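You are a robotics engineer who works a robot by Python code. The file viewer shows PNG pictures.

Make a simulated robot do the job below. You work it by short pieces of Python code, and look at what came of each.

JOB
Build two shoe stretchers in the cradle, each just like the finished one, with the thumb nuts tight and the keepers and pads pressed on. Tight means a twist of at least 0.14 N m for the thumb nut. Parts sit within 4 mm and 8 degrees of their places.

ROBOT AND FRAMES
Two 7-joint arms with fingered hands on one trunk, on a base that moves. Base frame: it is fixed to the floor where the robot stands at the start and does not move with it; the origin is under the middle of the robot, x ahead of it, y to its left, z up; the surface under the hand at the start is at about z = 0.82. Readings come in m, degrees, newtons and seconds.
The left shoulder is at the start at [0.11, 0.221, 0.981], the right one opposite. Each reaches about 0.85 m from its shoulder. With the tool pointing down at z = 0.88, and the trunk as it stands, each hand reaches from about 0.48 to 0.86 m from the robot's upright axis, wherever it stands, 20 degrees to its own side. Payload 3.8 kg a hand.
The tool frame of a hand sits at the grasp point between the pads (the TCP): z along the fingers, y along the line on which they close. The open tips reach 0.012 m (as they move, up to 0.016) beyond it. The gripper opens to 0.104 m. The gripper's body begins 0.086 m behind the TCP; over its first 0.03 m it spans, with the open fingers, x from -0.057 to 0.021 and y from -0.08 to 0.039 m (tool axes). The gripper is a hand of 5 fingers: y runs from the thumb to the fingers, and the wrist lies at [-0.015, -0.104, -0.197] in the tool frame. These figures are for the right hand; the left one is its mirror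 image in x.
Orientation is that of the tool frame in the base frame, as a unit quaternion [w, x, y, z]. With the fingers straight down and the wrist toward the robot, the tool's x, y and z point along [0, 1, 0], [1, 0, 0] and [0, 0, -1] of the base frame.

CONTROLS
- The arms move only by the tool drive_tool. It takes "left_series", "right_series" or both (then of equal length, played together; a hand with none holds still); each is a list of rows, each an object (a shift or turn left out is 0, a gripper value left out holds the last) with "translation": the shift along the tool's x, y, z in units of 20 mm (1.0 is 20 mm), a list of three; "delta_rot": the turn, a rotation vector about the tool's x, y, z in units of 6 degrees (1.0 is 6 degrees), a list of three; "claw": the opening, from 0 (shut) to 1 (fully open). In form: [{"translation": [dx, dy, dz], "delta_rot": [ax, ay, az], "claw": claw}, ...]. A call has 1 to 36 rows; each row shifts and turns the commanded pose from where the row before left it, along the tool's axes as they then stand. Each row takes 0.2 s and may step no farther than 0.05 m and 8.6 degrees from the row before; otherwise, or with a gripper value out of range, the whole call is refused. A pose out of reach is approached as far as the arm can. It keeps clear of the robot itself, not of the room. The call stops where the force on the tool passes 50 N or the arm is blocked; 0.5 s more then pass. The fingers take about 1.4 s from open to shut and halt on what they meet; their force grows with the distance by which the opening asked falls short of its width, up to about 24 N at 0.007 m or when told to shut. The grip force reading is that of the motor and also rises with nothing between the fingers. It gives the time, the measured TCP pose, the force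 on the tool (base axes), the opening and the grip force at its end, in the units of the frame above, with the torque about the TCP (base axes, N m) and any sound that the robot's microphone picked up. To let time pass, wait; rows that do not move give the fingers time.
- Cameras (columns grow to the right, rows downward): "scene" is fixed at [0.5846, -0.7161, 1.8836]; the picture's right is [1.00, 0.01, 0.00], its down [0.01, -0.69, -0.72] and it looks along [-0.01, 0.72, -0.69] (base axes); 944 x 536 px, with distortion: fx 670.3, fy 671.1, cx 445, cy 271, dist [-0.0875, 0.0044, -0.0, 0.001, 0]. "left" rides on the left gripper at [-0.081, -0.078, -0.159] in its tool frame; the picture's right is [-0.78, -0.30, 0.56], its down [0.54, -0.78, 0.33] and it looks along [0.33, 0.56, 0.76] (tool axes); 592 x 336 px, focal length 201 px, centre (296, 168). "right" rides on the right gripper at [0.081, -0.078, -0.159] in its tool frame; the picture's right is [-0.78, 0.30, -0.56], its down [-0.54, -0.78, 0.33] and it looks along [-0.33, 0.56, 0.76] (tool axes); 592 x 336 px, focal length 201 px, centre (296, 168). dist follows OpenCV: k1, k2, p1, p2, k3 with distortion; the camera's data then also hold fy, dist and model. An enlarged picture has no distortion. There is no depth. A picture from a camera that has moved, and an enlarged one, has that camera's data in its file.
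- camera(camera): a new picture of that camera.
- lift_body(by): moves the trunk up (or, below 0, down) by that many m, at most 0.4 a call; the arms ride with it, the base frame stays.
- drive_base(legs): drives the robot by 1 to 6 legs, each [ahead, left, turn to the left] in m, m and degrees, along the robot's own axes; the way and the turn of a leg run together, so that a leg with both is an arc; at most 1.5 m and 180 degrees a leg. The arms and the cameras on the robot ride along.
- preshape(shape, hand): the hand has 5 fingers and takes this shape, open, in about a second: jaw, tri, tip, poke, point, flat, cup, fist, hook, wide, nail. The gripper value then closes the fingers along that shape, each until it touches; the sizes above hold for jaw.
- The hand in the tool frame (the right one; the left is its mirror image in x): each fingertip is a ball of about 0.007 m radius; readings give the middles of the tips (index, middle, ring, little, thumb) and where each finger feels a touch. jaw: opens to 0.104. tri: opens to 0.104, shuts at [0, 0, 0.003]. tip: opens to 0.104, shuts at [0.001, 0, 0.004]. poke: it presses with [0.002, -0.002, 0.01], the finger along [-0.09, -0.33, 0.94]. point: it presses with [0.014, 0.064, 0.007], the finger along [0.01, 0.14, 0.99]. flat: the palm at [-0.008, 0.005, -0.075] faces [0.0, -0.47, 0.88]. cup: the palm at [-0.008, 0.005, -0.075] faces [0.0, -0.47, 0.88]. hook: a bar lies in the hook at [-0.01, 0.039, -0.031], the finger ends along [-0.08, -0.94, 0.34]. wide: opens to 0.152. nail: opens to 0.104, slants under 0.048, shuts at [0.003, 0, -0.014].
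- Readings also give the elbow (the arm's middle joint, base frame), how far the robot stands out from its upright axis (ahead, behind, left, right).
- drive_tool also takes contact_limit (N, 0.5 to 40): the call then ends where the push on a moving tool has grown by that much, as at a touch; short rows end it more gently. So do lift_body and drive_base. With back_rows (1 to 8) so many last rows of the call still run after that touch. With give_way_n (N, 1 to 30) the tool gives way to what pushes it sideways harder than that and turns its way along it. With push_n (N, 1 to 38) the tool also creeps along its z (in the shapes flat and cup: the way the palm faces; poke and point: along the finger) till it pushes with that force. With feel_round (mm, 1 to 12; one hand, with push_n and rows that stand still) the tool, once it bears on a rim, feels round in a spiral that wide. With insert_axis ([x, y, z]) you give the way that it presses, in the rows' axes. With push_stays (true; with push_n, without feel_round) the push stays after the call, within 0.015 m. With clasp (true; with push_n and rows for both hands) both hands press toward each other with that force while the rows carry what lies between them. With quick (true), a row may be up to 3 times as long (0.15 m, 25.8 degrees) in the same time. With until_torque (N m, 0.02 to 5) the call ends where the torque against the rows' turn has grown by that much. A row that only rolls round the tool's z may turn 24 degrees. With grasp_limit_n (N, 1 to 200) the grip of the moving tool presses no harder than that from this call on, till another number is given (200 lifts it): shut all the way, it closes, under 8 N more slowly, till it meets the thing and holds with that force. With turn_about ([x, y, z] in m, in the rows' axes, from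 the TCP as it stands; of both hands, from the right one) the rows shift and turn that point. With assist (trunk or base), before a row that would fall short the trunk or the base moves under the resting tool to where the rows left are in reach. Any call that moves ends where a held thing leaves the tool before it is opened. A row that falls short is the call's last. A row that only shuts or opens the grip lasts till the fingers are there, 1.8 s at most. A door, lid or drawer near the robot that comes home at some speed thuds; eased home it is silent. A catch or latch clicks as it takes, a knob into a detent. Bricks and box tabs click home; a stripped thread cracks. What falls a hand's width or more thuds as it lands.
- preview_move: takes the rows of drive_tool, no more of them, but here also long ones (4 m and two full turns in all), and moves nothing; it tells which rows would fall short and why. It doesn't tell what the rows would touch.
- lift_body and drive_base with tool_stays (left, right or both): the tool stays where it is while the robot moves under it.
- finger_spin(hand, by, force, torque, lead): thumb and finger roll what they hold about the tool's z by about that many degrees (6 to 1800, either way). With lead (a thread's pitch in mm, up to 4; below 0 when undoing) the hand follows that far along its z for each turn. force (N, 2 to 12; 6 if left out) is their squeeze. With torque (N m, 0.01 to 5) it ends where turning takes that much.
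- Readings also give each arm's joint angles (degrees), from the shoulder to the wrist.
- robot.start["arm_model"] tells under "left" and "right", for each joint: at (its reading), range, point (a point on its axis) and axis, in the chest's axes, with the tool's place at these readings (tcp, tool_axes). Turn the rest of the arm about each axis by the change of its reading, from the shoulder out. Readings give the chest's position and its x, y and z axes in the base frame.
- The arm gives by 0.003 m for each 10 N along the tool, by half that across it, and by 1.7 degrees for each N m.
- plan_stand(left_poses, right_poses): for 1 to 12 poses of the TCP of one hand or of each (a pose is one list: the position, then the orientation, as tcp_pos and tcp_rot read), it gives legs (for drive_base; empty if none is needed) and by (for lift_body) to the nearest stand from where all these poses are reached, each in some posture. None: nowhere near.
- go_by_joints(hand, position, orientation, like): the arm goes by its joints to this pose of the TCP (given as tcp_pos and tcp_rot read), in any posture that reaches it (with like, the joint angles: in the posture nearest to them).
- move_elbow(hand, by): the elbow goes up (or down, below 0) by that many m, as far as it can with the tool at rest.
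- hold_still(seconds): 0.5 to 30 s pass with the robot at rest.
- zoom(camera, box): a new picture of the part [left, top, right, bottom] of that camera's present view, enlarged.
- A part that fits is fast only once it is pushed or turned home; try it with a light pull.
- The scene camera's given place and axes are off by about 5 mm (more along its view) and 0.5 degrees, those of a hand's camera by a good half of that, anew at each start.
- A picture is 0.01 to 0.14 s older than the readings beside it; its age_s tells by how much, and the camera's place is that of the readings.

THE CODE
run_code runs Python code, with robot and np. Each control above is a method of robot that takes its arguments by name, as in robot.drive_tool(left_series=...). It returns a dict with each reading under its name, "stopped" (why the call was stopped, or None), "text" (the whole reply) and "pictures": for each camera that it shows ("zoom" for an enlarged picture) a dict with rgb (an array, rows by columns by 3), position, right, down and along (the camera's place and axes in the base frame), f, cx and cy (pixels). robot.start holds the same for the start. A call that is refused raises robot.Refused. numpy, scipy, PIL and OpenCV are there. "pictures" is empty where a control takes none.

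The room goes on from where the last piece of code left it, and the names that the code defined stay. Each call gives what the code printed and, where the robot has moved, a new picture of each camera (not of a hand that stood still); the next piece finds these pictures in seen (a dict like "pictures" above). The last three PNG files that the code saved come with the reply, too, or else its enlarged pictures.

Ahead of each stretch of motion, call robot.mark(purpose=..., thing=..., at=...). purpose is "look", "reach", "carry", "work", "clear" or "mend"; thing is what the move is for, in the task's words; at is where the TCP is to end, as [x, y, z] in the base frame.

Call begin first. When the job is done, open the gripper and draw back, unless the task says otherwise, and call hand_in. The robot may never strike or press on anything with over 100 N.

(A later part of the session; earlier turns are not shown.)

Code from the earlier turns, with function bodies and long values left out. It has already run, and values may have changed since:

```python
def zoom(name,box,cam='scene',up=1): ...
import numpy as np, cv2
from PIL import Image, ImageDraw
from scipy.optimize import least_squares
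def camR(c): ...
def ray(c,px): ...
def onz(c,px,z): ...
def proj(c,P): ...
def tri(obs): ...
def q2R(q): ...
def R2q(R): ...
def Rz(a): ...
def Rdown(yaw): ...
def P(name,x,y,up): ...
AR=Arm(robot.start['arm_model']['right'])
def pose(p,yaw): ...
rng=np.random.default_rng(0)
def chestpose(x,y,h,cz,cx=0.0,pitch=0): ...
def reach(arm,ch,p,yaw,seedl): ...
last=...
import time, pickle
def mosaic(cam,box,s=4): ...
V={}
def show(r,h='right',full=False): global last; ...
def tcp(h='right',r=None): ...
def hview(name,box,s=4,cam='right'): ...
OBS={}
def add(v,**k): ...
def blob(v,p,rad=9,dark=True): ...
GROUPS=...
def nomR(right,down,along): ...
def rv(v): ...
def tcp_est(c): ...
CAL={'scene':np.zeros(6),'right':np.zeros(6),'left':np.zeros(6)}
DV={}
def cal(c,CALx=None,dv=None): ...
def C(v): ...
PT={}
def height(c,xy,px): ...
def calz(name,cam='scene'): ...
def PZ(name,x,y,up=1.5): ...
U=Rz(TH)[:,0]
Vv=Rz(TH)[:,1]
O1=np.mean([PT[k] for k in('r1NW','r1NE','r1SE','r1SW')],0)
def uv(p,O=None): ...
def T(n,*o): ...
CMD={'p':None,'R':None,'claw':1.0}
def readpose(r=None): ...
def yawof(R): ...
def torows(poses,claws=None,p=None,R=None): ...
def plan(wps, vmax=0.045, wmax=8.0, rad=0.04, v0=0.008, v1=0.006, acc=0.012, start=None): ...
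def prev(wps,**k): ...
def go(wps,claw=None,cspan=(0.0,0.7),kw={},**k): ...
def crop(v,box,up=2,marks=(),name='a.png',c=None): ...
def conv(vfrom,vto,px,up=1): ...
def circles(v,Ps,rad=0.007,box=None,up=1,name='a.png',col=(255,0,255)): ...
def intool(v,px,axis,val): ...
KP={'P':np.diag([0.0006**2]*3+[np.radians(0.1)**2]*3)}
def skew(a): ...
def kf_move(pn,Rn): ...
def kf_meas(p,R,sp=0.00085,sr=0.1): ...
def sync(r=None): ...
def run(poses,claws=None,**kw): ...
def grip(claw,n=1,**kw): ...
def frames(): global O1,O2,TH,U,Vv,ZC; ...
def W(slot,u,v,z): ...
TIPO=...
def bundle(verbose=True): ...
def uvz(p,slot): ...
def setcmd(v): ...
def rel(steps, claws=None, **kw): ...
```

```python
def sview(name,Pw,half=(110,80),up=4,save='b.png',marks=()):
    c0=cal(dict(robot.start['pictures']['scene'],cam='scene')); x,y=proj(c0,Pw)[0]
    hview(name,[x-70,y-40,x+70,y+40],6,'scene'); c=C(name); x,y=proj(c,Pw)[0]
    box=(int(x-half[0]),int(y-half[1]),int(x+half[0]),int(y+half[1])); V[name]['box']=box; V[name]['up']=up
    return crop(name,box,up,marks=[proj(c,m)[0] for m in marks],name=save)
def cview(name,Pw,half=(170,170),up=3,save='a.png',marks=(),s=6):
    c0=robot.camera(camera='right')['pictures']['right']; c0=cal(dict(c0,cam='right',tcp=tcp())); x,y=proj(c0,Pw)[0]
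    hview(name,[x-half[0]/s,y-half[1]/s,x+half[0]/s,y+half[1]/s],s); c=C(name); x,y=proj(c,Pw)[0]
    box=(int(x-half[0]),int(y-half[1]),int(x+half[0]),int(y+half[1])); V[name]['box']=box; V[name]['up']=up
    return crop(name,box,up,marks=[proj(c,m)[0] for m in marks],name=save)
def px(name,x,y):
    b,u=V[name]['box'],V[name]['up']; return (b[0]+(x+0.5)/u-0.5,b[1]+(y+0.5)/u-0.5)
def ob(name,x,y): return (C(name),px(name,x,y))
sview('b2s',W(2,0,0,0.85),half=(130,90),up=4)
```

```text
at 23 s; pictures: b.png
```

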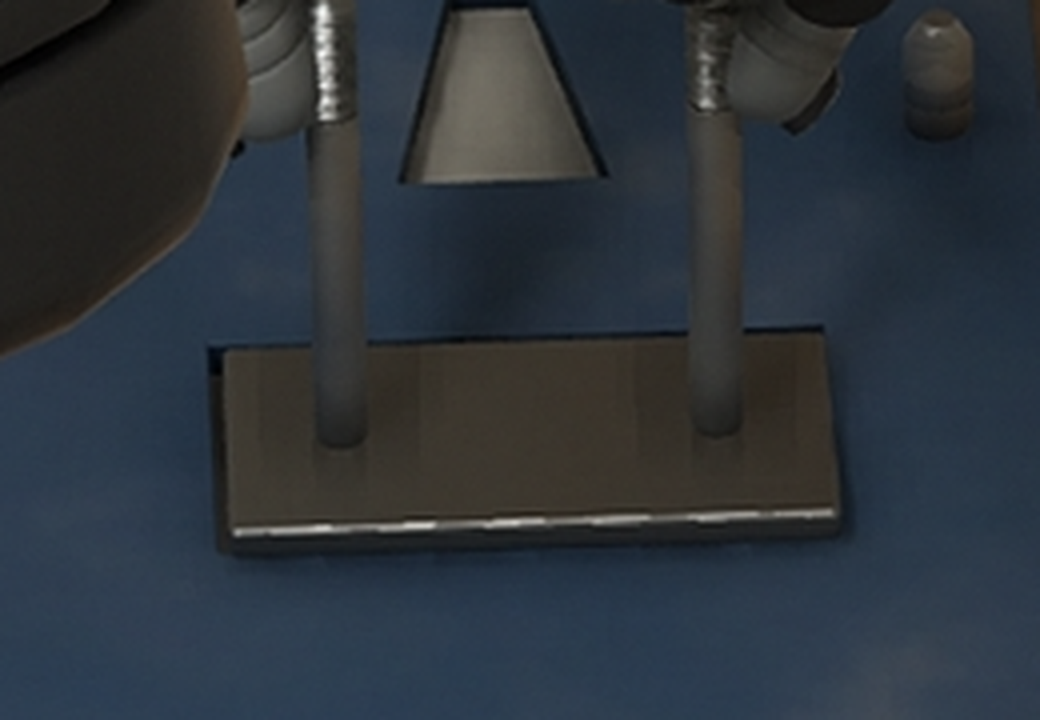

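```python
def reg(v,lm,sig=0.9):
    Ps=np.array([PT[k] if isinstance(k,str) else k for k,_ in lm]); q=np.array([p for _,p in lm])
    f=lambda d: np.r_[(proj(cal(V[v],None,d),Ps)-q).ravel()/sig,d/np.r_[[0.0007]*3,[np.radians(0.1)]*3]]
    s=least_squares(f,np.zeros(6),x_scale=1e-3); DV[v]=s.x; print('reg',v,(s.x[:3]*1000).round(1),np.degrees(s.x[3:]).round(2),'res',(s.fun[:-6]*sig).round(1))
V['b2']['box']=(110,130); V['b2']['up']=3
reg('b2',[('r2NW',px('b2',68,882)),('r2SW',px('b2',545,1112)),('r2NE',px('b2',447,58))])
for k,a,b in[('NW',(135,875),(223,349)),('NE',(495,82),(823,335)),('SW',(587,1093),(231,534)),('SE',(869,300),(836,513))]:
    p,e=tri([ob('b2',*a),ob('b2s',*b)]); print(k,uvz(p,2),e)
print(C('b2')['T'][0])
```

```text
reg b2 [-0.5  0.1 -0.7] [ 0.02 -0.01 -0.  ] res [ 0.4  1.  -1.1 -0.9  0.5  0. ]
NW [-33.1  16.4   2.2] [0.2, 0.2]
NE [34.3 16.   1.6] [0.1, 0.1]
SW [-33.3 -20.9   3.8] [0.2, 0.2]
SE [ 33.8 -21.3   4.1] [0.3, 0.3]
[0.524  0.7444 0.8919]
at 23 s; pictures: none, as the robot has not moved
```

```python
setcmd('b2')
r=rel([(-0.3,1.2,0.2),(-0.5,2.3,0),(-0.5,2.3,-1),(-0.5,2.0,-2),(-0.5,1.4,-3),(-0.5,1.0,-3.6),(-0.5,1.0,-3.6)])
cview('b3',W(2,0,0,0.84),half=(190,220),up=2); sview('b3s',W(2,0,0,0.85),half=(130,90),up=3)
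```

```text
t 24.2 stop None | p [0.5234, 0.7466, 0.8909] yaw 4.5 tilt 0.5 F [0.3, 2.9, 3.9] M [0.02, -0.04, 0.03] w 0.0401 g 12.0 q [103.0, 38.7, -105.9, 77.3, -120.7, 85.3, -76.2] elb [0.4609, 0.4038, 1.1539]
    right_touch: [[0.0, 0.0232, 0.004], -, -, -, [-0.001, -0.0257, 0.0031]]
    right joints allow a turn about the tool's z of: [50.0, -80.0]
    read-cmd mm [0.  1.3 2.6] deg [ 0.18 -0.04 -0.  ]
at 24 s; pictures: scene, a.png, b.png
```

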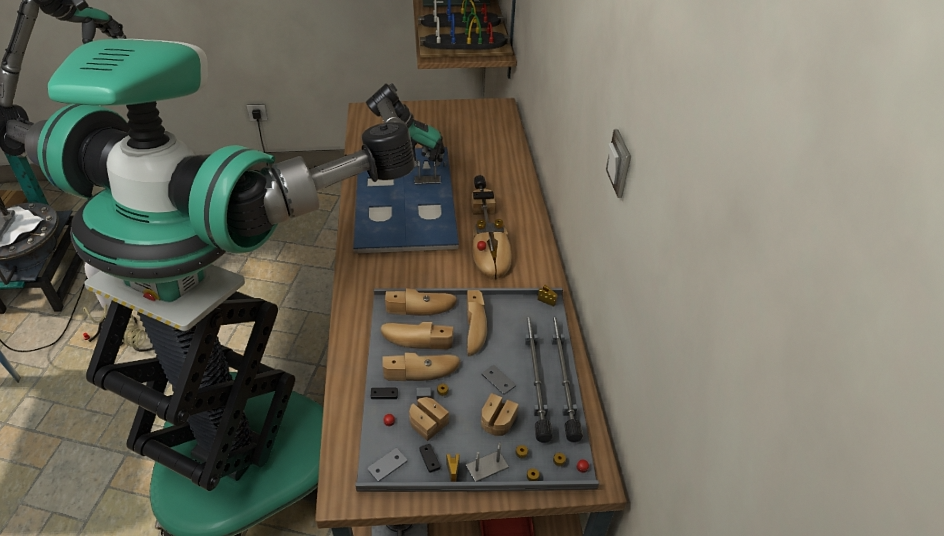

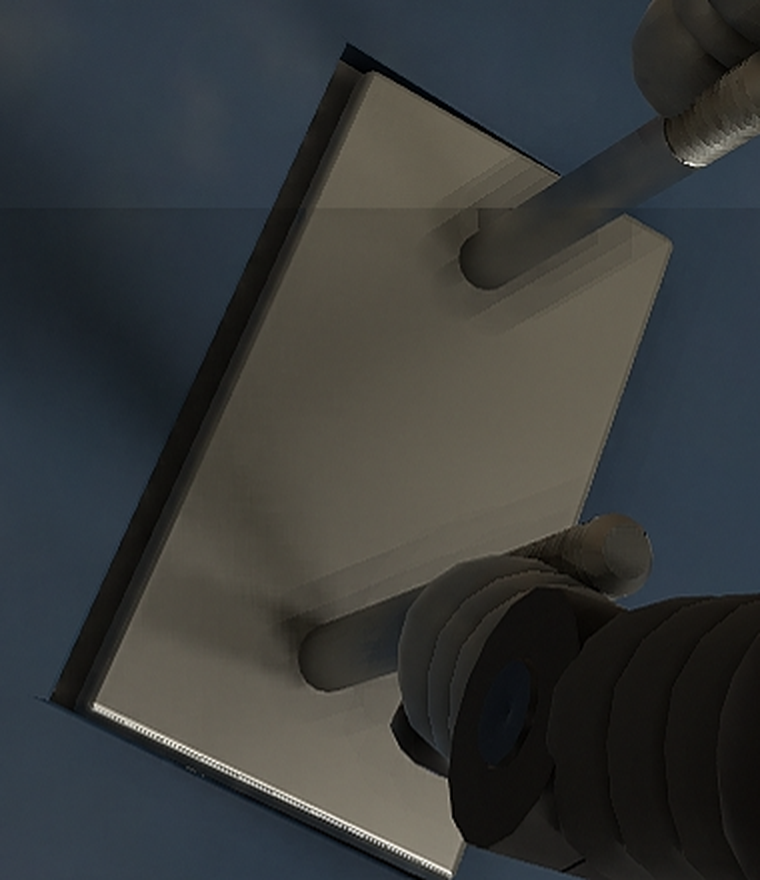

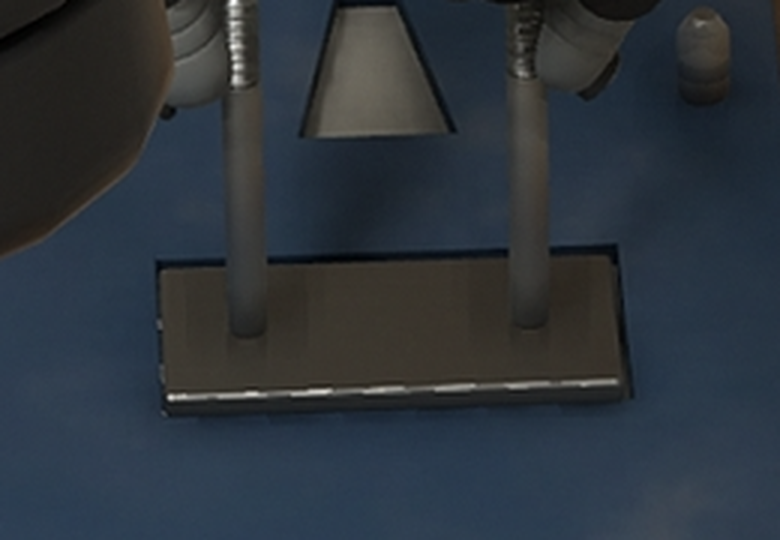

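```python
reg('b3',[('r2NW',px('b3',50,699)),('r2NE',px('b3',346,42))])
for k,a,b in[('NW',(88,706),(160,268)),('NE',(370,69),(612,255)),('SW',(455,878),(166,398)),('SE',(674,241),(620,381))]:
    p,e=tri([ob('b3',*a),ob('b3s',*b)]); print(k,uvz(p,2),e)
print(C('b3')['T'][0],uvz(C('b3')['T'][0],2),uvz(C('b2')['T'][0],2),uvz(C('b1c')['T'][0],2))
```

```text
reg b3 [-0.5  0.2 -0.1] [ 0.   -0.   -0.02] res [-0.3  0.1  0.3  0. ]
NW [-34.3  16.6   1. ] [0.1, 0.1]
NE [33.5 16.6  0.4] [0.0, 0.0]
SW [-34.4 -20.7   4.1] [0.1, 0.1]
SE [ 32.8 -20.7   4.3] [0.2, 0.2]
[0.5224 0.7464 0.8911] [-0.1  3.6 51.8] [ 1.4  1.5 52.5] [ 1.8  0.8 60.4]
at 24 s; pictures: none, as the robot has not moved
```

```python
setcmd('b3')
r=rel([(0.2,0.8,2.5),(0.4,1.8,4.2),(0.5,3.3,4.2),(0.5,3.4,3),(0.5,3.4,1.8),(0.5,3.4,1.4)])
cview('b4',W(2,0,0,0.84),half=(190,230),up=1.5); sview('b4s',W(2,0,0,0.85),half=(130,90),up=2.5)
```

```text
t 26.1 stop stopped in row 6 (right hand): the held thing left the tool; the commanded pose is now the measured one | p [0.5232, 0.7502, 0.8902] yaw 4.6 tilt 0.3 F [1.1, -0.1, -0.5] M [-0.01, -0.01, 0.02] w 0.0299 g 0.0 q [102.8, 37.9, -105.8, 76.0, -120.5, 85.1, -76.6] elb [0.4581, 0.4052, 1.1514]
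    right joints allow a turn about the tool's z of: [50.0, -80.0]
    stopped in row 6 (right hand): the held thing left the tool; the commanded pose is now the measured one
at 26 s; pictures: scene, right, a.png, b.png
```

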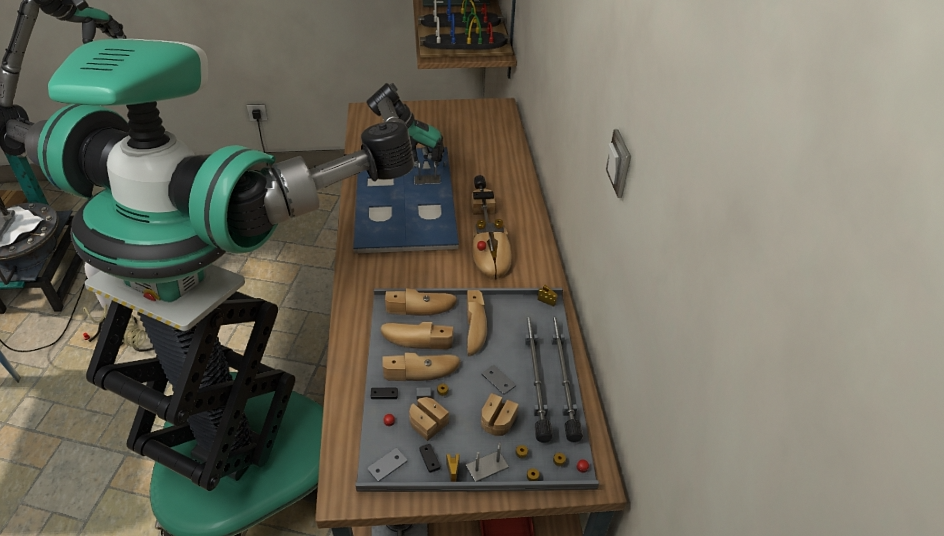

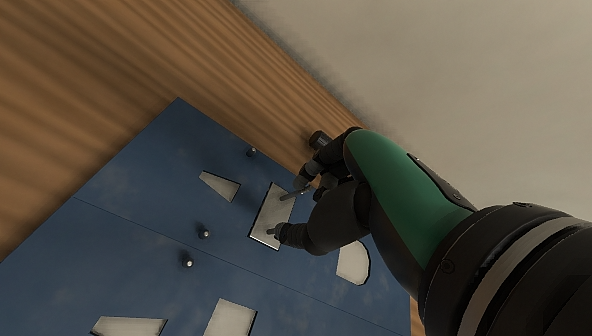

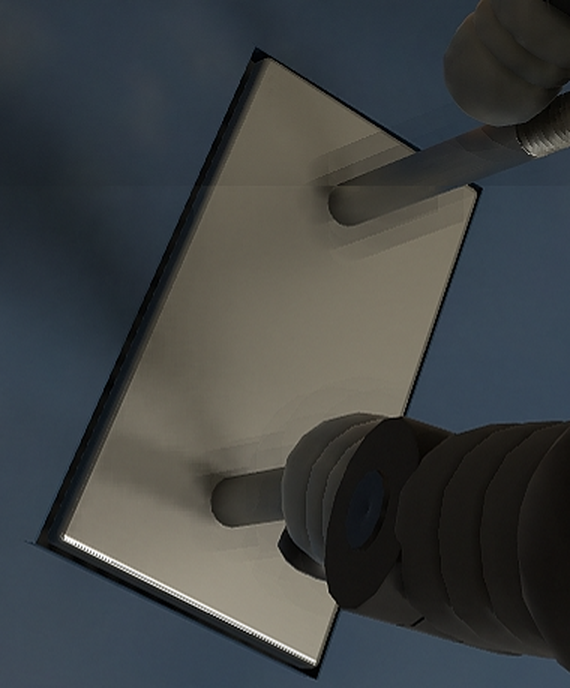

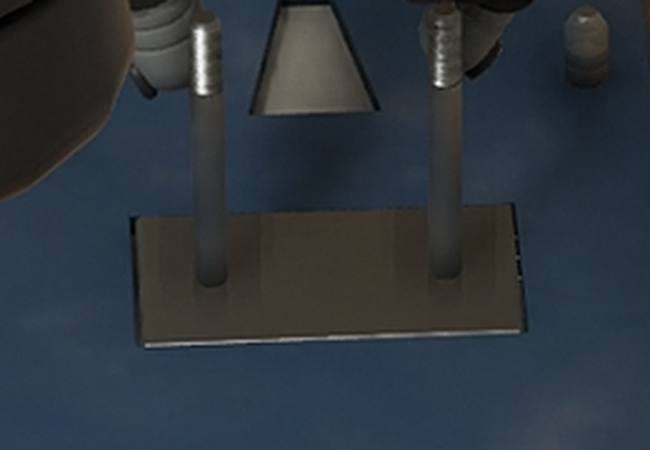

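```python
def ang(a,b): return float(np.degrees(np.arctan2(b[1]-a[1],b[0]-a[0])))
def at(p): return [round(float(x),3) for x in p]
def up(dz): return (CMD['p']+[0,0,dz],CMD['yaw'])
def check(wps,**k):
    ps=plan(wps,**k)
    while len(ps)>36: ps=ps[::-1][::2][::-1]
    t=robot.preview_move(right_series=torows(ps))['text']; ok=t.startswith('every row')
    if not ok: print('PREVIEW:',t)
    return ok
P2=(PT['p2ta']+PT['p2tb'])/2; y2=ang(PT['p2ta'],PT['p2tb']); print(P2,y2)
tg=np.array([P2[0],P2[1],0.880])
wp=[up(0.075),(tg+[0,0,0.085],y2),(tg,y2)]
if check(wp,rad=0.05):
    robot.mark(purpose='reach',thing='stud plate',at=at(tg))
    r=go(wp,rad=0.05,claw=0.63,cspan=(0.2,0.6))
    cview('c1',tg+[0,0,-0.02],half=(240,260),up=1.6,marks=[PT['p2ta'],PT['p2tb'],PT['p2W'],PT['p2S']]); print(r['right_fingertips'])
```

```text
[ 0.6537 -0.103   0.8886] 25.937643415521737
PREVIEW: right hand would fall short: row 15, 16, 17, 18, 19, 20, 21, 22, 23, 24, 25 (row 15: joint 2 at its end (1 is at the shoulder); short by 0.022 m and 1.0 degrees; another posture of the arm reaches the last pose; with assist the robot looks for a place from which the rows are in reach)
right fingertips at the last pose, as now bent (base frame): [[0.673, -0.095, 0.874], [0.652, -0.114, 0.926], [0.657, -0.13, 0.934], [0.66, -0.141, 0.94], [0.626, -0.117, 0.874]]
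at 26 s; pictures: scene
```

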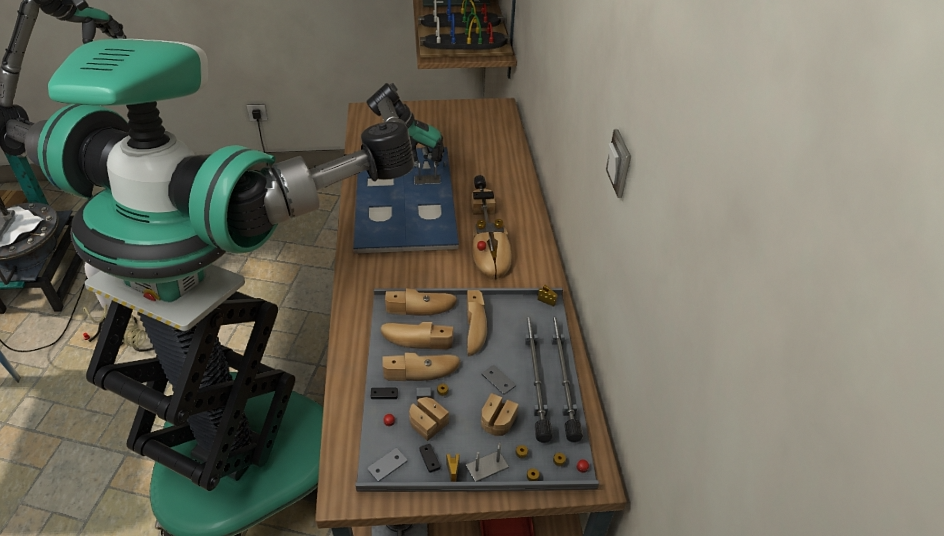

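```python
def chest():
    M=np.array(last['chest axes']).T; u,_,vt=np.linalg.svd(M); return np.array(last['chest position']),u@vt
def family(p,yaw,n=120,R=None):
    ch=chest(); pc=ch[1].T@(np.array(p)-ch[0]); Rc=ch[1].T@(Rdown(yaw) if R is None else R); out=[]
    for i in range(n):
        q,ok=AR.ik(pc,Rc,rng.uniform(AR.lim[:,0],AR.lim[:,1]),it=50,margin=0.0)
        if ok:
            e=ch[0]+ch[1]@AR.fk(q)[3][3]; out.append(np.r_[np.degrees(q),e,np.degrees(np.minimum(q-AR.lim[:,0],AR.lim[:,1]-q).min())])
    return np.array(out)
def showfam(p,yaw,n=80):
    F=family(p,yaw,n)
    if len(F)==0: print('none'); return
    F=F[np.lexsort((F[:,0],F[:,5]>0))]; prevq=None
    for f in F:
        if prevq is None or np.abs(f[:7]-prevq).max()>35: print('  ',f[:7].round(0),f[7:10].round(2),'m',round(f[10])); prevq=f[:7]
ch=chest(); q=np.radians(last['right_joint angles']); print(ch[0]+ch[1]@AR.fk(q)[0],last['right_tcp_pos'],ch[0]+ch[1]@AR.p[1])
showfam(tg,y2)
for mid in([0.68,0.3,0.965],[0.75,0.25,0.965]):
    for ym in(-30,0):
        print(mid,ym,check([up(0.075),(mid,ym),(tg+[0,0,0.085],y2),(tg,y2)],rad=0.12))
```

```text
[0.5245 0.7499 0.8907] [0.5232, 0.7502, 0.8902] [0.2134 0.2464 1.1408]
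   [-66.  28.  90.  70. 102. -66. -49.] [ 0.26 -0.04  1.08] m 0
   [-28.  35. 115.  70.  55. -94. -55.] [0.33 0.04 0.97] m 21
   [  36.  124. -134.   70. -120.  -56. -111.] [0.41 0.06 1.26] m 13
   [  60.  137. -125.   70. -161.  -44.  -92.] [0.34 0.01 1.25] m 3
   [  77.  145. -116.   70.  163.  -44.  -73.] [ 0.3  -0.03  1.21] m 1
   [ 134.   78.   76.   70.  -69.  -86. -113.] [0.49 0.15 1.17] m 29
   [156. 143. -62.  70.  49. -97. -57.] [0.34 0.05 0.96] m 4
   [ 161.   75.   59.   70.  -79.  -80. -115.] [0.48 0.13 1.19] m 9
   [ 162.  140.  -58.   70.   41. -101.  -61.] [0.36 0.06 0.96] m 7
   [ 166.   74.   56.   70.  -81.  -79. -115.] [0.48 0.13 1.2 ] m 4
   [-66.  28.  90.  69. -79.  66. 131.] [ 0.26 -0.04  1.07] m 0
   [-60. 102. -94.  70. 115.  89.  68.] [0.49 0.15 1.15] m 6
   [ -46.   30.  104.   70. -103.   81.  131.] [ 0.28 -0.01  1.01] m 20
   [ -24.  104. -118.   70.  103.   82.   65.] [0.48 0.14 1.19] m 29
   [ -23.   37.  119.   70. -132.   98.  122.] [0.34 0.05 0.96] m 17
   [   3.  110. -132.   70.   90.   73.   64.] [0.46 0.12 1.22] m 15
   [ 56.  73. 127.  70. 138. 100.  76.] [0.49 0.16 1.09] m 15
   [  65.  139. -123.   70.    9.   43.   93.] [ 0.33 -0.    1.24] m 8
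   [ 91.  78. 106.  70. 123.  93.  70.] [0.49 0.15 1.13] m 22
   [129.  78.  80.  70. 112.  87.  67.] [0.49 0.15 1.16] m 28
   [ 161.  141.  -59.   70. -138.  100.  120.] [0.35 0.06 0.96] m 6
PREVIEW: right hand would fall short: row 18, 19, 20, 21, 22, 23, 24, 25 (row 18: joint 2 at its end (1 is at the shoulder); short by 0.022 m and 3.0 degrees; another posture of the arm reaches the last pose; with assist the robot looks for a place from which the rows are in reach)
right fingertips at the last pose, as now bent (base frame): [[0.674, -0.094, 0.874], [0.653, -0.114, 0.926], [0.658, -0.13, 0.934], [0.661, -0.14, 0.94], [0.627, -0.117, 0.874]]
[0.68, 0.3, 0.965] -30 False
PREVIEW: right hand would fall short: row 18, 19, 20, 21, 22, 23, 24, 25 (row 18: joint 2 at its end (1 is at the shoulder); short by 0.039 m and 2.0 degrees; another posture of the arm reaches the last pose; with assist the robot looks for a place from which the rows are in reach)
right fingertips at the last pose, as now bent (base frame): [[0.673, -0.094, 0.874], [0.653, -0.114, 0.926], [0.657, -0.13, 0.934], [0.661, -0.14, 0.94], [0.626, -0.117, 0.874]]
[0.68, 0.3, 0.965] 0 False
PREVIEW: right hand would fall short: row 20, 21, 22, 23, 24, 25 (row 20: joint 2, 7 at its end (1 is at the shoulder); short by 0.023 m and 4.0 degrees; another posture of the arm reaches the last pose; with assist the robot looks for a place from which the rows are in reach)
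right fingertips at the last pose, as now bent (base frame): [[0.673, -0.094, 0.874], [0.653, -0.114, 0.926], [0.657, -0.13, 0.934], [0.661, -0.14, 0.94], [0.626, -0.117, 0.874]]
[0.75, 0.25, 0.965] -30 False
PREVIEW: right hand would fall short: row 19, 20, 21, 22, 23, 24 (row 19: joint 2, 7 at its end (1 is at the shoulder); short by 0.01 m and 1.0 degrees; another posture of the arm reaches the last pose; with assist the robot looks for a place from which the rows are in reach)
right fingertips at the last pose, as now bent (base frame): [[0.674, -0.094, 0.874], [0.653, -0.114, 0.926], [0.658, -0.13, 0.934], [0.661, -0.14, 0.94], [0.627, -0.117, 0.874]]
[0.75, 0.25, 0.965] 0 False
at 26 s; pictures: scene
```

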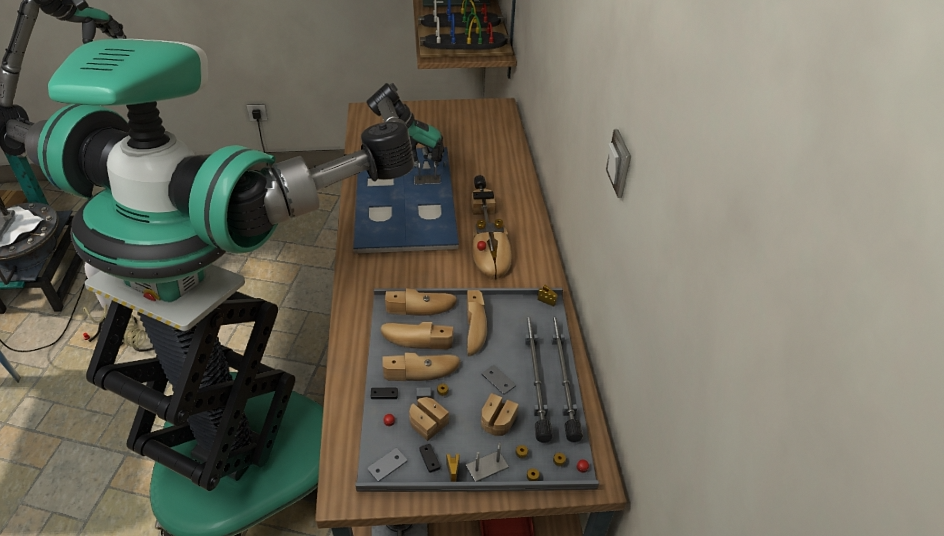

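```python
REQ={'P2':(0.654,-0.103,0.88,26),'W1':(0.80,0.307,0.855,-45),'W2':(0.596,-0.105,0.855,-90),'H1':(0.548,-0.014,0.855,-134),'H2':(0.678,-0.003,0.855,-26),'A+':(0.64,0.268,0.86,180),'A-':(0.64,0.268,0.86,-180),'A0':(0.64,0.268,0.86,0),'B':(0.556,0.183,0.86,90),'B-':(0.556,0.183,0.86,-90),'C':(0.492,0.10,0.86,-90),'D':(0.484,0.28,0.86,-90),'sp':(0.812,0.05,0.85,0),'S1':(0.684,0.088,0.82,40),'S1-':(0.684,0.088,0.82,-140),'S2':(0.477,-0.103,0.82,-49),'K1':(0.46,0.05,0.835,-88),'K2':(0.552,-0.09,0.835,22),'n3':(0.783,-0.094,0.84,-35),'pad2':(0.825,-0.11,0.84,-35),'pad1':(0.475,-0.015,0.84,-45),
'1st4':(0.398,0.745,0.89,4),'2st4':(0.523,0.755,0.89,4),'1st184':(0.38,0.745,0.89,184),'2st184':(0.50,0.755,0.89,184),'1w':(0.392,0.805,0.87,94),'2w':(0.517,0.815,0.87,94),'2h':(0.533,0.61,0.87,4),'1h':(0.408,0.60,0.87,4),'1k':(0.408,0.60,0.88,94),'2pad':(0.545,0.81,0.89,60)}
def bestfam(ch,p,yaw):
    pc=ch[1].T@(np.array(p)-ch[0]); Rc=ch[1].T@Rdown(yaw); w=pc+Rc@np.array([-0.015,-0.104,-0.197]); best=None
    if np.linalg.norm(w-AR.p[1])>0.635: return None
    for s in[[105,60,-105,80,-120,85,-76],[60,110,-120,80,-150,60,-60],[130,90,-80,80,-100,90,-60],[90,30,-70,60,-90,90,30],[100,90,-90,90,-100,90,90],[100,120,-100,60,-130,80,-120],[150,100,-60,60,-120,90,0]]:
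        q,ok=AR.ik(pc,Rc,np.radians(s),it=40,margin=np.radians(1))
        if ok and q[5]>0 and q[2]<0 and q[0]>0 and q[4]<0:
            for m in(4,8,12,18,25):
                q2,ok2=AR.ik(pc,Rc,q,it=25,margin=np.radians(m))
                if ok2: q=q2
                else: break
            mg=np.degrees(np.minimum(q-AR.lim[:,0],AR.lim[:,1]-q).min())
            if best is None or mg>best[0]: best=(mg,q)
            if mg>17: break
    return best
t=time.time()
STS=[(-0.007,0.287,65),(0.0,0.33,52),(0.015,0.35,42),(0.035,0.37,30)]
print(' '*8,STS)
for k,v in REQ.items():
    s='%7s'%k
    for st in STS:
        b=bestfam(chestpose(*st,1.147,0.014,8.7),v[:3],v[3]); s+=' | '+('%3d %-34s'%(b[0],','.join('%d'%x for x in np.degrees(b[1]))) if b else ' '*38)
    print(s)
print(time.time()-t)
```

```text
[(-0.007, 0.287, 65), (0.0, 0.33, 52), (0.015, 0.35, 42), (0.035, 0.37, 30)]
     P2 |  12 54,134,-126,71,28,44,82            |  24 23,122,-108,70,49,50,73            |  18 110,128,-101,73,-70,57,133         |  33 59,113,-83,74,-31,40,119          
     W1 |  33 103,90,-109,76,-123,81,-76         |  34 101,74,-109,73,-121,80,-77         |  34 100,61,-107,70,-121,80,-77         |  35 98,45,-106,64,-120,79,-78         
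     W2 |  11 32,135,-105,99,-85,40,-55          |  15 69,131,-98,98,-111,71,-60          |  21 105,125,-106,99,-130,91,-70        |  24 99,109,-104,98,-127,90,-66        
     H1 |  11 56,135,-99,101,-78,81,-20          |  18 72,124,-94,100,-91,96,-19          |  25 42,116,-70,100,-83,89,-17          |  25 7,112,-33,99,-81,89,-16           
     H2 |   8 47,138,-104,104,-120,19,-84        |  16 54,130,-92,102,-117,29,-97         |  24 81,122,-96,103,-123,47,-110        |  35 105,109,-109,103,-128,57,-116     
     A+ |  24 -1,110,-35,72,-32,90,25            |  12 121,80,-133,68,-56,102,35          |  14 115,66,-131,66,-51,100,34          |  14 108,50,-125,61,-49,100,33         
     A- |  24 -1,110,-35,72,-32,90,25            |  12 121,80,-133,68,-56,102,35          |  14 115,66,-131,66,-51,100,34          |  14 108,50,-125,61,-49,100,33         
     A0 |  16 75,128,-93,127,-133,53,-94         |  18 105,117,-109,125,-136,65,-107      |  20 105,103,-111,123,-136,65,-104      |  22 104,86,-111,121,-134,64,-102      
      B |   8 38,138,-96,111,10,43,54            |  16 66,130,-92,109,-32,48,88           |  26 61,120,-83,110,-36,48,93           |  34 109,107,-112,109,-62,62,111       
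     B- |  18 67,122,-86,125,-102,96,-19         |  18 48,110,-65,123,-101,97,-19         |  18 10,106,-25,121,-100,96,-18         |   7 124,77,-132,118,-106,107,-20      
      C |   4 64,142,-95,138,-108,85,-23         |   7 79,130,-97,136,-115,99,-28         |   7 69,117,-85,136,-113,98,-25         |   8 75,102,-85,134,-115,106,-26       
      D |   8 69,107,-81,133,-95,106,3           |  12 4,102,-16,130,-92,102,2            |   4 117,78,-125,128,-96,110,2          |  12 122,57,-131,124,-89,102,2         
     sp |   8 105,125,-106,70,-99,41,-164        |  24 -2,115,-59,68,3,14,147             |  11 80,97,-91,68,-92,36,-160           |  12 103,82,-112,66,-94,38,-159        
     S1 |  18 49,129,-108,91,24,25,78            |  24 67,122,-100,89,-27,25,117          |  33 56,113,-87,90,-33,25,123           |  33 51,100,-71,89,-53,29,138          
    S1- |  24 28,104,-69,64,-64,90,-20           |  11 114,88,-130,60,-88,103,-17         |  12 107,75,-126,59,-83,102,-17         |  14 105,58,-130,55,-77,100,-18        
     S2 |                                        |   0 45,146,-117,122,-162,25,-37        |   4 39,140,-105,124,-159,27,-39        |  11 51,135,-97,125,-145,37,-64        
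     K1 |   3 18,143,-90,140,-110,44,-8          |   4 75,140,-104,139,-124,87,-32        |   4 63,127,-92,139,-120,85,-27         |   5 80,114,-99,138,-125,98,-32        
     K2 |                                        |  24 2,122,-111,93,83,58,45             |  18 24,129,-102,95,56,37,53            |  18 75,129,-102,97,-42,29,124         
     n3 |  25 74,121,-113,61,-86,30,-129         |  32 109,114,-112,59,-113,47,-133       |  32 106,102,-114,60,-111,46,-129       |  34 100,87,-112,60,-109,45,-127       
   pad2 |  23 117,116,-112,37,-108,46,-148       |  18 107,97,-129,33,-83,39,-149         |  24 98,86,-122,35,-84,39,-145          |  27 92,72,-110,33,-89,41,-144         
   pad1 |                                        |                                        |   2 40,144,-97,138,-153,38,-45         |   4 62,136,-96,139,-144,52,-69        
   1st4 |  25 111,27,-115,87,-109,89,-57         |  25 108,14,-111,84,-111,89,-59         |  25 106,2,-108,80,-112,89,-62          |  13 99,-9,-100,74,-120,93,-68         
   2st4 |  29 102,35,-104,72,-120,85,-77         |  30 101,21,-103,69,-120,84,-79         |  31 100,8,-102,63,-120,83,-81          |  15 94,-7,-94,55,-128,84,-87          
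 1st184 |  24 95,26,-94,47,-51,90,79             |  26 100,10,-108,41,-38,88,73           |  16 92,-6,-88,27,-59,97,72             |                                       
 2st184 |                                        |                                        |                                        |                                       
     1w |   9 102,40,-108,82,-95,39,-162         |   8 50,0,-21,79,-152,82,164            |   8 52,-6,-30,74,-151,79,164           |   8 120,-13,-136,67,-32,21,164        
     2w |  18 63,21,-19,56,-134,72,154           |  18 69,13,-35,50,-127,68,154           |  18 78,5,-56,42,-111,60,154            |  10 89,-12,-85,23,-79,52,145          
     2h |  27 104,63,-108,107,-127,87,-69        |  28 103,49,-107,105,-126,86,-70        |  29 102,37,-106,101,-126,85,-71        |  30 101,22,-104,96,-125,84,-73        
     1h |  18 109,52,-115,121,-121,96,-48        |  18 105,40,-110,119,-122,97,-50        |  25 113,25,-116,116,-116,89,-48        |  25 110,13,-112,112,-116,89,-51       
     1k |  12 111,82,-114,125,-108,43,-159       |  12 112,67,-116,122,-105,39,-159       |  12 112,53,-116,119,-103,36,-159       |  12 31,6,-26,115,-143,97,159          
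   2pad |  31 100,40,-102,64,-106,48,-140        |  27 99,25,-100,60,-105,48,-144         |  24 101,11,-106,54,-97,45,-147         |  16 98,-6,-104,42,-94,46,-154         
8.621536254882812
at 26 s; pictures: none, as the robot has not moved
```

```python
def bestfam(ch,p,yaw):
    pc=ch[1].T@(np.array(p)-ch[0]); Rc=ch[1].T@Rdown(yaw); w=pc+Rc@np.array([-0.015,-0.104,-0.197]); best=None
    if np.linalg.norm(w-AR.p[1])>0.635: return None
    for s in[[105,60,-105,80,60,-85,100],[100,90,-100,80,75,-45,0],[100,90,-100,80,120,-85,-90],[70,115,-100,80,60,-60,60],[110,20,-110,60,70,-45,0],[100,100,-100,100,80,-95,150],[100,100,-100,100,130,-95,-140]]:
        q,ok=AR.ik(pc,Rc,np.radians(s),it=40,margin=np.radians(1))
        if ok and q[5]<0 and q[2]<0 and q[0]>0:
            for m in(4,8,12,18,25):
                q2,ok2=AR.ik(pc,Rc,q,it=25,margin=np.radians(m))
                if ok2: q=q2
                else: break
            mg=np.degrees(np.minimum(q-AR.lim[:,0],AR.lim[:,1]-q).min())
            if best is None or mg>best[0]: best=(mg,q)
            if mg>17: break
    return best
STS=[(-0.007,0.287,65),(0.0,0.33,50),(0.005,0.355,38),(0.02,0.38,27)]
print(' '*8,STS)
for k,v in REQ.items():
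    s='%7s'%k
    for st in STS:
        b=bestfam(chestpose(*st,1.147,0.014,8.7),v[:3],v[3]); s+=' | '+('%3d %-32s'%(b[0],','.join('%d'%x for x in np.degrees(b[1]))) if b else ' '*36)
    print(s)
```

```text
[(-0.007, 0.287, 65), (0.0, 0.33, 50), (0.005, 0.355, 38), (0.02, 0.38, 27)]
     P2 |   1 76,145,-115,71,162,-43,-72       |  14 82,132,-103,71,143,-45,-60       |  26 108,120,-103,70,113,-55,-46      |  40 106,105,-106,68,117,-53,-47     
     W1 |  33 103,90,-109,76,56,-81,103        |  34 100,71,-108,71,58,-80,102        |  36 98,53,-106,62,60,-78,99          |  37 97,38,-105,54,60,-77,96         
     W2 |  11 32,135,-105,99,94,-40,124        |  18 65,129,-96,98,70,-70,120         |  24 102,117,-106,95,51,-90,111       |  25 104,102,-109,92,52,-89,111      
     H1 |  11 56,135,-99,101,101,-81,159       |  10 83,122,-98,100,82,-103,161       |   8 82,106,-92,96,81,-106,161        |   7 31,94,-40,92,81,-107,161        
     H2 |  11 22,135,-99,104,16,-7,155         |  18 70,129,-95,103,60,-39,74         |  30 105,116,-108,100,52,-56,61       |  37 105,101,-109,97,53,-55,62       
     A+ |  18 28,101,-49,72,131,-97,-146       |  12 114,77,-125,67,123,-102,-143     |  12 107,58,-123,57,127,-102,-147     |  12 106,41,-128,49,134,-102,-152    
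     A- |  18 28,101,-49,72,131,-97,-146       |  12 114,77,-125,67,123,-102,-143     |  12 107,58,-123,57,127,-102,-147     |  12 106,41,-128,49,134,-102,-152    
     A0 |  16 78,128,-95,127,46,-54,84         |  19 105,113,-110,124,43,-65,73       |  24 105,95,-110,119,45,-64,75        |  28 104,81,-110,115,47,-62,75       
      B |   4 65,142,-101,111,156,-45,-98      |  18 87,129,-99,109,129,-56,-77       |  32 103,114,-106,106,119,-62,-71     |  36 105,99,-110,103,121,-61,-71     
     B- |  12 80,122,-94,125,73,-102,159       |  12 61,105,-73,122,74,-102,159       |   4 117,88,-123,117,69,-110,156      |  11 125,70,-135,113,76,-102,157     
      C |   4 70,142,-98,138,68,-89,155        |   7 81,126,-96,136,64,-100,152       |  10 80,110,-91,132,64,-104,151       |  12 39,99,-50,129,66,-102,152       
      D |                                      |                                      |                                      |                                     
     sp |  24 86,122,-105,70,95,-32,16         |  35 106,106,-111,67,82,-40,17        |  35 102,88,-111,62,88,-38,16         |  38 98,73,-108,56,91,-37,13         
     S1 |  10 78,136,-111,91,146,-26,-59       |  24 86,122,-106,89,125,-32,-44       |  39 94,107,-107,86,116,-36,-38       |  34 100,93,-112,83,115,-37,-38      
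    S1- |  18 -6,109,-53,63,133,-81,154        |   9 93,85,-108,59,90,-104,162        |  12 99,66,-119,50,96,-102,159        |  12 97,50,-120,41,98,-102,155       
     S2 |  18 9,128,-122,122,-34,-32,-133      |  12 6,134,-103,123,-20,-26,-155      |   8 53,138,-103,122,34,-34,116       |  14 78,132,-104,121,40,-49,92       
     K1 |   0 47,146,-102,140,64,-64,160       |   4 85,138,-108,139,52,-94,144       |   7 87,122,-105,136,53,-98,144       |  10 78,108,-95,133,55,-98,145       
     K2 |                                      |   0 72,145,-114,94,163,-28,-75       |  12 77,134,-106,94,141,-30,-58       |  21 95,125,-106,93,115,-39,-42      
     n3 |  25 74,121,-113,61,93,-30,50         |  33 109,111,-113,59,66,-47,47        |  31 102,92,-115,54,74,-44,49         |  36 96,77,-110,49,77,-43,46         
   pad2 |  30 117,116,-112,37,71,-46,30        |  24 96,93,-122,33,100,-38,31         |  16 77,72,-91,18,94,-42,24           |                                     
   pad1 |                                      |   3 1,143,-91,137,-6,-31,-166        |   4 71,142,-103,136,36,-53,104       |   8 77,131,-100,135,38,-60,98       
   1st4 |  25 111,27,-115,87,70,-89,122        |  25 107,11,-110,82,68,-89,118        |  21 100,0,-101,76,59,-93,111         |  13 90,-9,-91,73,46,-98,104         
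   2st4 |  29 101,35,-104,72,59,-85,102        |  31 100,17,-102,66,59,-83,99         |  25 99,2,-101,57,59,-81,94           |  12 89,-10,-86,50,43,-85,86         
 1st184 |  25 96,26,-96,47,129,-89,-101        |  20 95,6,-94,35,127,-94,-105         |                                      |                                     
 2st184 |                                      |                                      |                                      |                                     
     1w |  41 100,41,-105,82,82,-40,17         |  43 99,24,-103,76,86,-40,12          |  32 97,9,-101,68,90,-41,4            |  20 96,-2,-100,63,92,-42,0          
     2w |  47 95,38,-99,56,104,-43,-17         |  42 93,19,-95,46,105,-46,-22         |  20 91,-2,-91,27,108,-51,-34         |                                     
     2h |  26 103,63,-108,107,52,-88,110       |  28 102,46,-106,103,53,-86,108       |  30 101,32,-105,97,53,-84,105        |  32 100,20,-104,93,53,-82,102       
     1h |  18 109,52,-115,121,58,-96,131       |  25 115,34,-119,118,63,-89,132       |  25 110,23,-113,113,61,-89,127       |  25 107,13,-110,110,60,-89,123      
     1k |  18 106,82,-109,125,71,-44,20        |  22 106,64,-110,121,74,-41,18        |  28 106,49,-109,115,79,-39,14        |  31 106,37,-108,112,83,-38,10       
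   2pad |  44 99,40,-102,65,73,-49,39          |  45 98,22,-99,57,75,-48,33           |  27 96,4,-96,44,78,-48,24            |  12 92,-10,-90,34,76,-49,16
at 26 s; pictures: none, as the robot has not moved
```

```python
ch0=chest(); q0=np.radians(last['right_joint angles'])
def ikw(ch,p,yaw,q,R=None): return AR.ik(ch[1].T@(np.array(p)-ch[0]),ch[1].T@(Rdown(yaw) if R is None else R),q,it=80)
qa,ok=ikw(ch0,CMD['p']+[0,0,0.09],4,q0); print(np.degrees(qa).round(),ok)
ch=chestpose(0.003,0.345,42,1.147,0.014,8.7)
for zz,yy,pp in[(1.0,26,(0.654,-0.103)),(1.0,26,(0.60,0.0))]:
    qb,ok=ikw(ch,[pp[0],pp[1],zz],yy,np.radians([105,122,-103,70,118,-53,-48])); print(np.degrees(qb).round(),ok)
    for t in np.linspace(0,1,11):
        p,R,ax,pt=AR.fk(qa+(qb-qa)*t); pw=ch[0]+ch[1]@p; Rw=ch[1]@R
        print(round(t,1),pw.round(2),'z-axis',Rw[:,2].round(2),'wrist',(ch[0]+ch[1]@pt[5]).round(2),'cam',(pw+Rw@[0.081,-0.078,-0.159]).round(2))
```

```text
[ 111.   38. -103.   76. -116.   93.  -82.] True
[ 94. 126. -80.  72. 114. -68. -40.] True
0.0 [0.67 0.56 0.98] z-axis [-0. -0. -1.] wrist [0.57 0.58 1.18] cam [0.63 0.66 1.14]
0.1 [0.65 0.58 0.96] z-axis [-0.31  0.42 -0.85] wrist [0.62 0.52 1.17] cam [0.68 0.6  1.15]
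0.2 [0.66 0.6  1.  ] z-axis [-0.37  0.82 -0.44] wrist [0.66 0.45 1.17] cam [0.74 0.53 1.17]
0.3 [0.72 0.58 1.08] z-axis [-0.12  0.99  0.06] wrist [0.69 0.37 1.17] cam [0.79 0.42 1.17]
0.4 [0.81 0.5  1.16] z-axis [0.32 0.83 0.45] wrist [0.71 0.29 1.16] cam [0.82 0.3  1.15]
0.5 [0.89 0.35 1.19] z-axis [0.73 0.38 0.57] wrist [0.72 0.21 1.16] cam [0.82 0.19 1.12]
0.6 [0.93 0.18 1.17] z-axis [ 0.92 -0.17  0.36] wrist [0.71 0.13 1.16] cam [0.78 0.1  1.08]
0.7 [0.91 0.02 1.11] z-axis [ 0.82 -0.56 -0.06] wrist [0.7  0.05 1.16] cam [0.72 0.03 1.06]
0.8 [ 0.84 -0.08  1.04] z-axis [ 0.54 -0.65 -0.53] wrist [ 0.66 -0.03  1.17] cam [ 0.66 -0.    1.07]
0.9 [ 0.75 -0.12  1.  ] z-axis [ 0.23 -0.42 -0.88] wrist [ 0.62 -0.1   1.18] cam [ 0.61 -0.03  1.1 ]
1.0 [ 0.65 -0.1   1.  ] z-axis [ 0. -0. -1.] wrist [ 0.57 -0.16  1.2 ] cam [ 0.55 -0.06  1.16]
[ 89. 139. -80. 104. 111. -58. -22.] True
0.0 [0.67 0.56 0.98] z-axis [-0. -0. -1.] wrist [0.57 0.58 1.18] cam [0.63 0.66 1.14]
0.1 [0.64 0.57 0.95] z-axis [-0.33  0.41 -0.85] wrist [0.61 0.51 1.17] cam [0.67 0.6  1.14]
0.2 [0.63 0.59 0.99] z-axis [-0.41  0.79 -0.46] wrist [0.64 0.45 1.16] cam [0.71 0.53 1.15]
0.3 [0.66 0.58 1.06] z-axis [-0.19  0.98  0.03] wrist [0.66 0.37 1.15] cam [0.75 0.43 1.14]
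0.4 [0.73 0.52 1.12] z-axis [0.25 0.89 0.39] wrist [0.67 0.3  1.15] cam [0.77 0.33 1.12]
0.5 [0.81 0.4  1.16] z-axis [0.69 0.53 0.48] wrist [0.67 0.23 1.14] cam [0.76 0.23 1.09]
0.6 [0.85 0.26 1.15] z-axis [0.96 0.07 0.28] wrist [0.66 0.16 1.14] cam [0.72 0.15 1.06]
0.7 [0.85 0.13 1.11] z-axis [ 0.95 -0.3  -0.12] wrist [0.63 0.09 1.15] cam [0.66 0.1  1.05]
0.8 [0.79 0.04 1.05] z-axis [ 0.7  -0.44 -0.56] wrist [0.6  0.03 1.16] cam [0.6  0.07 1.06]
0.9 [ 0.7  -0.01  1.01] z-axis [ 0.34 -0.31 -0.89] wrist [ 0.56 -0.02  1.18] cam [0.55 0.06 1.1 ]
1.0 [0.6 0.  1. ] z-axis [ 0. -0. -1.] wrist [ 0.51 -0.06  1.2 ] cam [0.49 0.04 1.16]
at 26 s; pictures: none, as the robot has not moved
```

```python
Sc=cal(dict(robot.start['pictures']['scene'],cam='scene')); rr=C('r2'); rr=dict(rr,f=200.6,cx=296,cy=168)
print('shelf',tri([(Sc,(417,66)),(rr,(304,97))]),tri([(Sc,(515,65)),(rr,(346,110))]))
print('wall',onz(C('r0'),(1258,548),0.822),onz(C('r0'),(470,0),0.822),onz(Sc,(514,98),0.822))
def simj(ch,qa,p,yaw,like):
    qb,ok=ikw(ch,p,yaw,np.radians(like)); print(np.degrees(qb).round(),ok); out=[]
    for t in np.linspace(0,1,9):
        pp,R,ax,pt=AR.fk(qa+(qb-qa)*t); pw=ch[0]+ch[1]@pp; Rw=ch[1]@R
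        print('  ',round(t,2),pw.round(2),'wrist',(ch[0]+ch[1]@pt[5]).round(2),'cam',(pw+Rw@[0.081,-0.078,-0.159]).round(2),'elb',(ch[0]+ch[1]@pt[3]).round(2))
    return qb
qa,ok=ikw(ch0,CMD['p']+[0,0,0.11],4,q0)
simj(ch0,qa,[0.50,0.62,1.0],40,[105,55,-105,95,65,-70,70])
```

```text
shelf (array([0.4816, 1.1986, 0.9495]), [8.8, 8.8]) (array([0.7894, 1.2902, 0.9043]), [2.4, 2.4])
wall [ 0.8899 -0.1649  0.822 ] [0.8446 0.454  0.822 ] [0.7864 1.2192 0.822 ]
[ 118.   75. -101.  118.   63.  -81.   70.] True
   0.0 [0.52 0.75 1.  ] wrist [0.42 0.73 1.2 ] cam [0.44 0.83 1.16] elb [0.46 0.4  1.19]
   0.12 [0.43 0.8  1.  ] wrist [0.43 0.71 1.2 ] cam [0.45 0.81 1.19] elb [0.47 0.38 1.19]
   0.25 [0.36 0.84 1.06] wrist [0.43 0.68 1.2 ] cam [0.48 0.78 1.2 ] elb [0.48 0.36 1.19]
   0.38 [0.35 0.86 1.14] wrist [0.44 0.66 1.2 ] cam [0.5  0.74 1.17] elb [0.49 0.34 1.19]
   0.5 [0.4  0.86 1.2 ] wrist [0.44 0.64 1.2 ] cam [0.49 0.7  1.13] elb [0.5  0.31 1.19]
   0.62 [0.47 0.84 1.2 ] wrist [0.44 0.61 1.2 ] cam [0.44 0.67 1.11] elb [0.5  0.29 1.18]
   0.75 [0.53 0.79 1.15] wrist [0.44 0.59 1.2 ] cam [0.39 0.65 1.12] elb [0.5  0.27 1.18]
   0.88 [0.54 0.72 1.07] wrist [0.43 0.57 1.2 ] cam [0.38 0.64 1.15] elb [0.5  0.24 1.18]
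   1.0 [0.5  0.62 1.  ] wrist [0.43 0.54 1.2 ] cam [0.39 0.63 1.16] elb [0.5  0.22 1.17]
at 26 s; pictures: none, as the robot has not moved
```

```python
robot.mark(purpose='clear',thing='stud plate',at=at(CMD['p']+[0,0,0.11]))
r=go([up(0.11)],claw=0.63,cspan=(0.4,1.0))
robot.mark(purpose='reach',thing='stud plate',at=at(tg))
r=robot.go_by_joints(hand='right',position=[0.50,0.62,1.0],orientation=R2q(Rdown(49)),like=[108,70,-105,112,66,-72,62]); show(r)
if not r['stopped']:
    r=robot.drive_base(legs=[[0.052,0.027,-23.2]]); show(r); print(r['robot x, y, heading'],r['stands out'],r['chest position'],r['trunk travel left (down, up)'])
sync(); CMD['yaw']=yawof(CMD['R'])
print(check([(tg+[0,0,0.1],y2),(tg,y2)],rad=0.08))
```

```text
t 28.4 stop None | p [0.5246, 0.7482, 0.9992] yaw 4.4 tilt 0.3 F [-0.7, -0.1, 0.4] M [0.0, 0.03, 0.0] w 0.0633 g 0.1 q [111.9, 38.6, -101.3, 75.9, -115.9, 93.9, -84.2] elb [0.4574, 0.4, 1.1901]
    right joints allow a turn about the tool's z of: [50.0, -70.0]
    read-cmd mm [ 1.4 -2.  -1. ] deg [ 0.24  0.09 -0.25]
t 32.8 stop None | p [0.5004, 0.6201, 1.0] yaw 48.9 tilt 0.3 F [0.7, 0.7, -1.3] M [0.02, -0.02, -0.01] w 0.0637 g 0.1 q [109.3, 77.8, -93.7, 118.0, 64.2, -75.0, 59.5] elb [0.5029, 0.2086, 1.1655]
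t 34.5 stop None | p [0.5966, 0.4482, 1.0003] yaw 25.8 tilt 0.2 F [0.0, -0.4, 0.0] M [0.04, 0.01, -0.02] w 0.0637 g 0.1 q [109.3, 77.8, -93.7, 118.0, 64.2, -75.0, 59.4] elb [0.4363, 0.0702, 1.1634]
[0.0008, 0.3505, 41.9] [0.569, 0.392, 0.578, 0.568] [0.0069, 0.3556, 1.1538] [-0.226, 0.23]
True
at 34 s; pictures: scene, right, left
```

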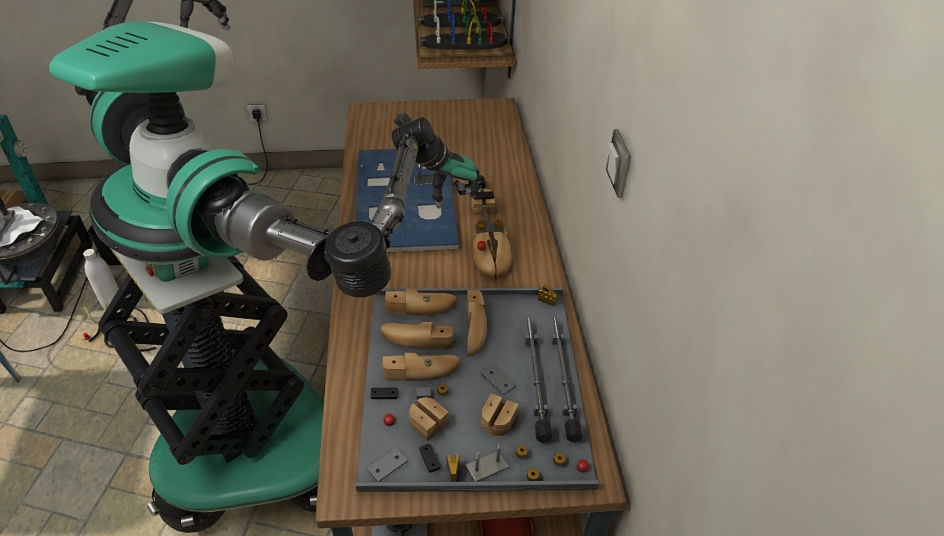

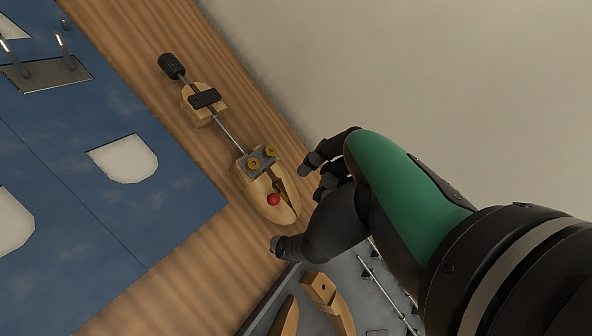

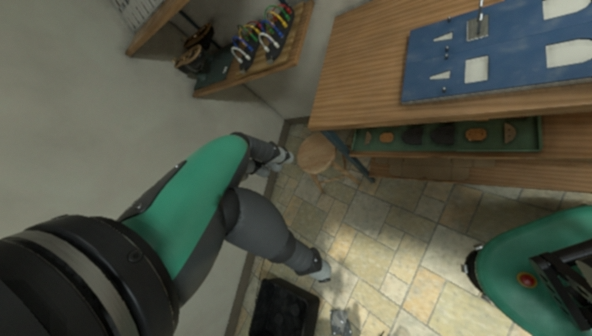

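```python
hview('f1',[145,45,310,232],6); Image.fromarray(V['f1']['rgb']).save('a.png')
hview('f1c',[0,0,240,290],3); crop('f1c',(0,0,*V['f1c']['rgb'].shape[1::-1]),1.3,marks=proj(C('f1c'),[PT[k] for k in('crSE','h2NW','r2NW','r2SW')]),name='b.png')
print(proj(C('f1'),[PT[k] for k in('fnW','fnE')]))
```

```text
[[653.1108 709.9844]
 [753.9342 634.418 ]]
at 34 s; pictures: a.png, b.png
```

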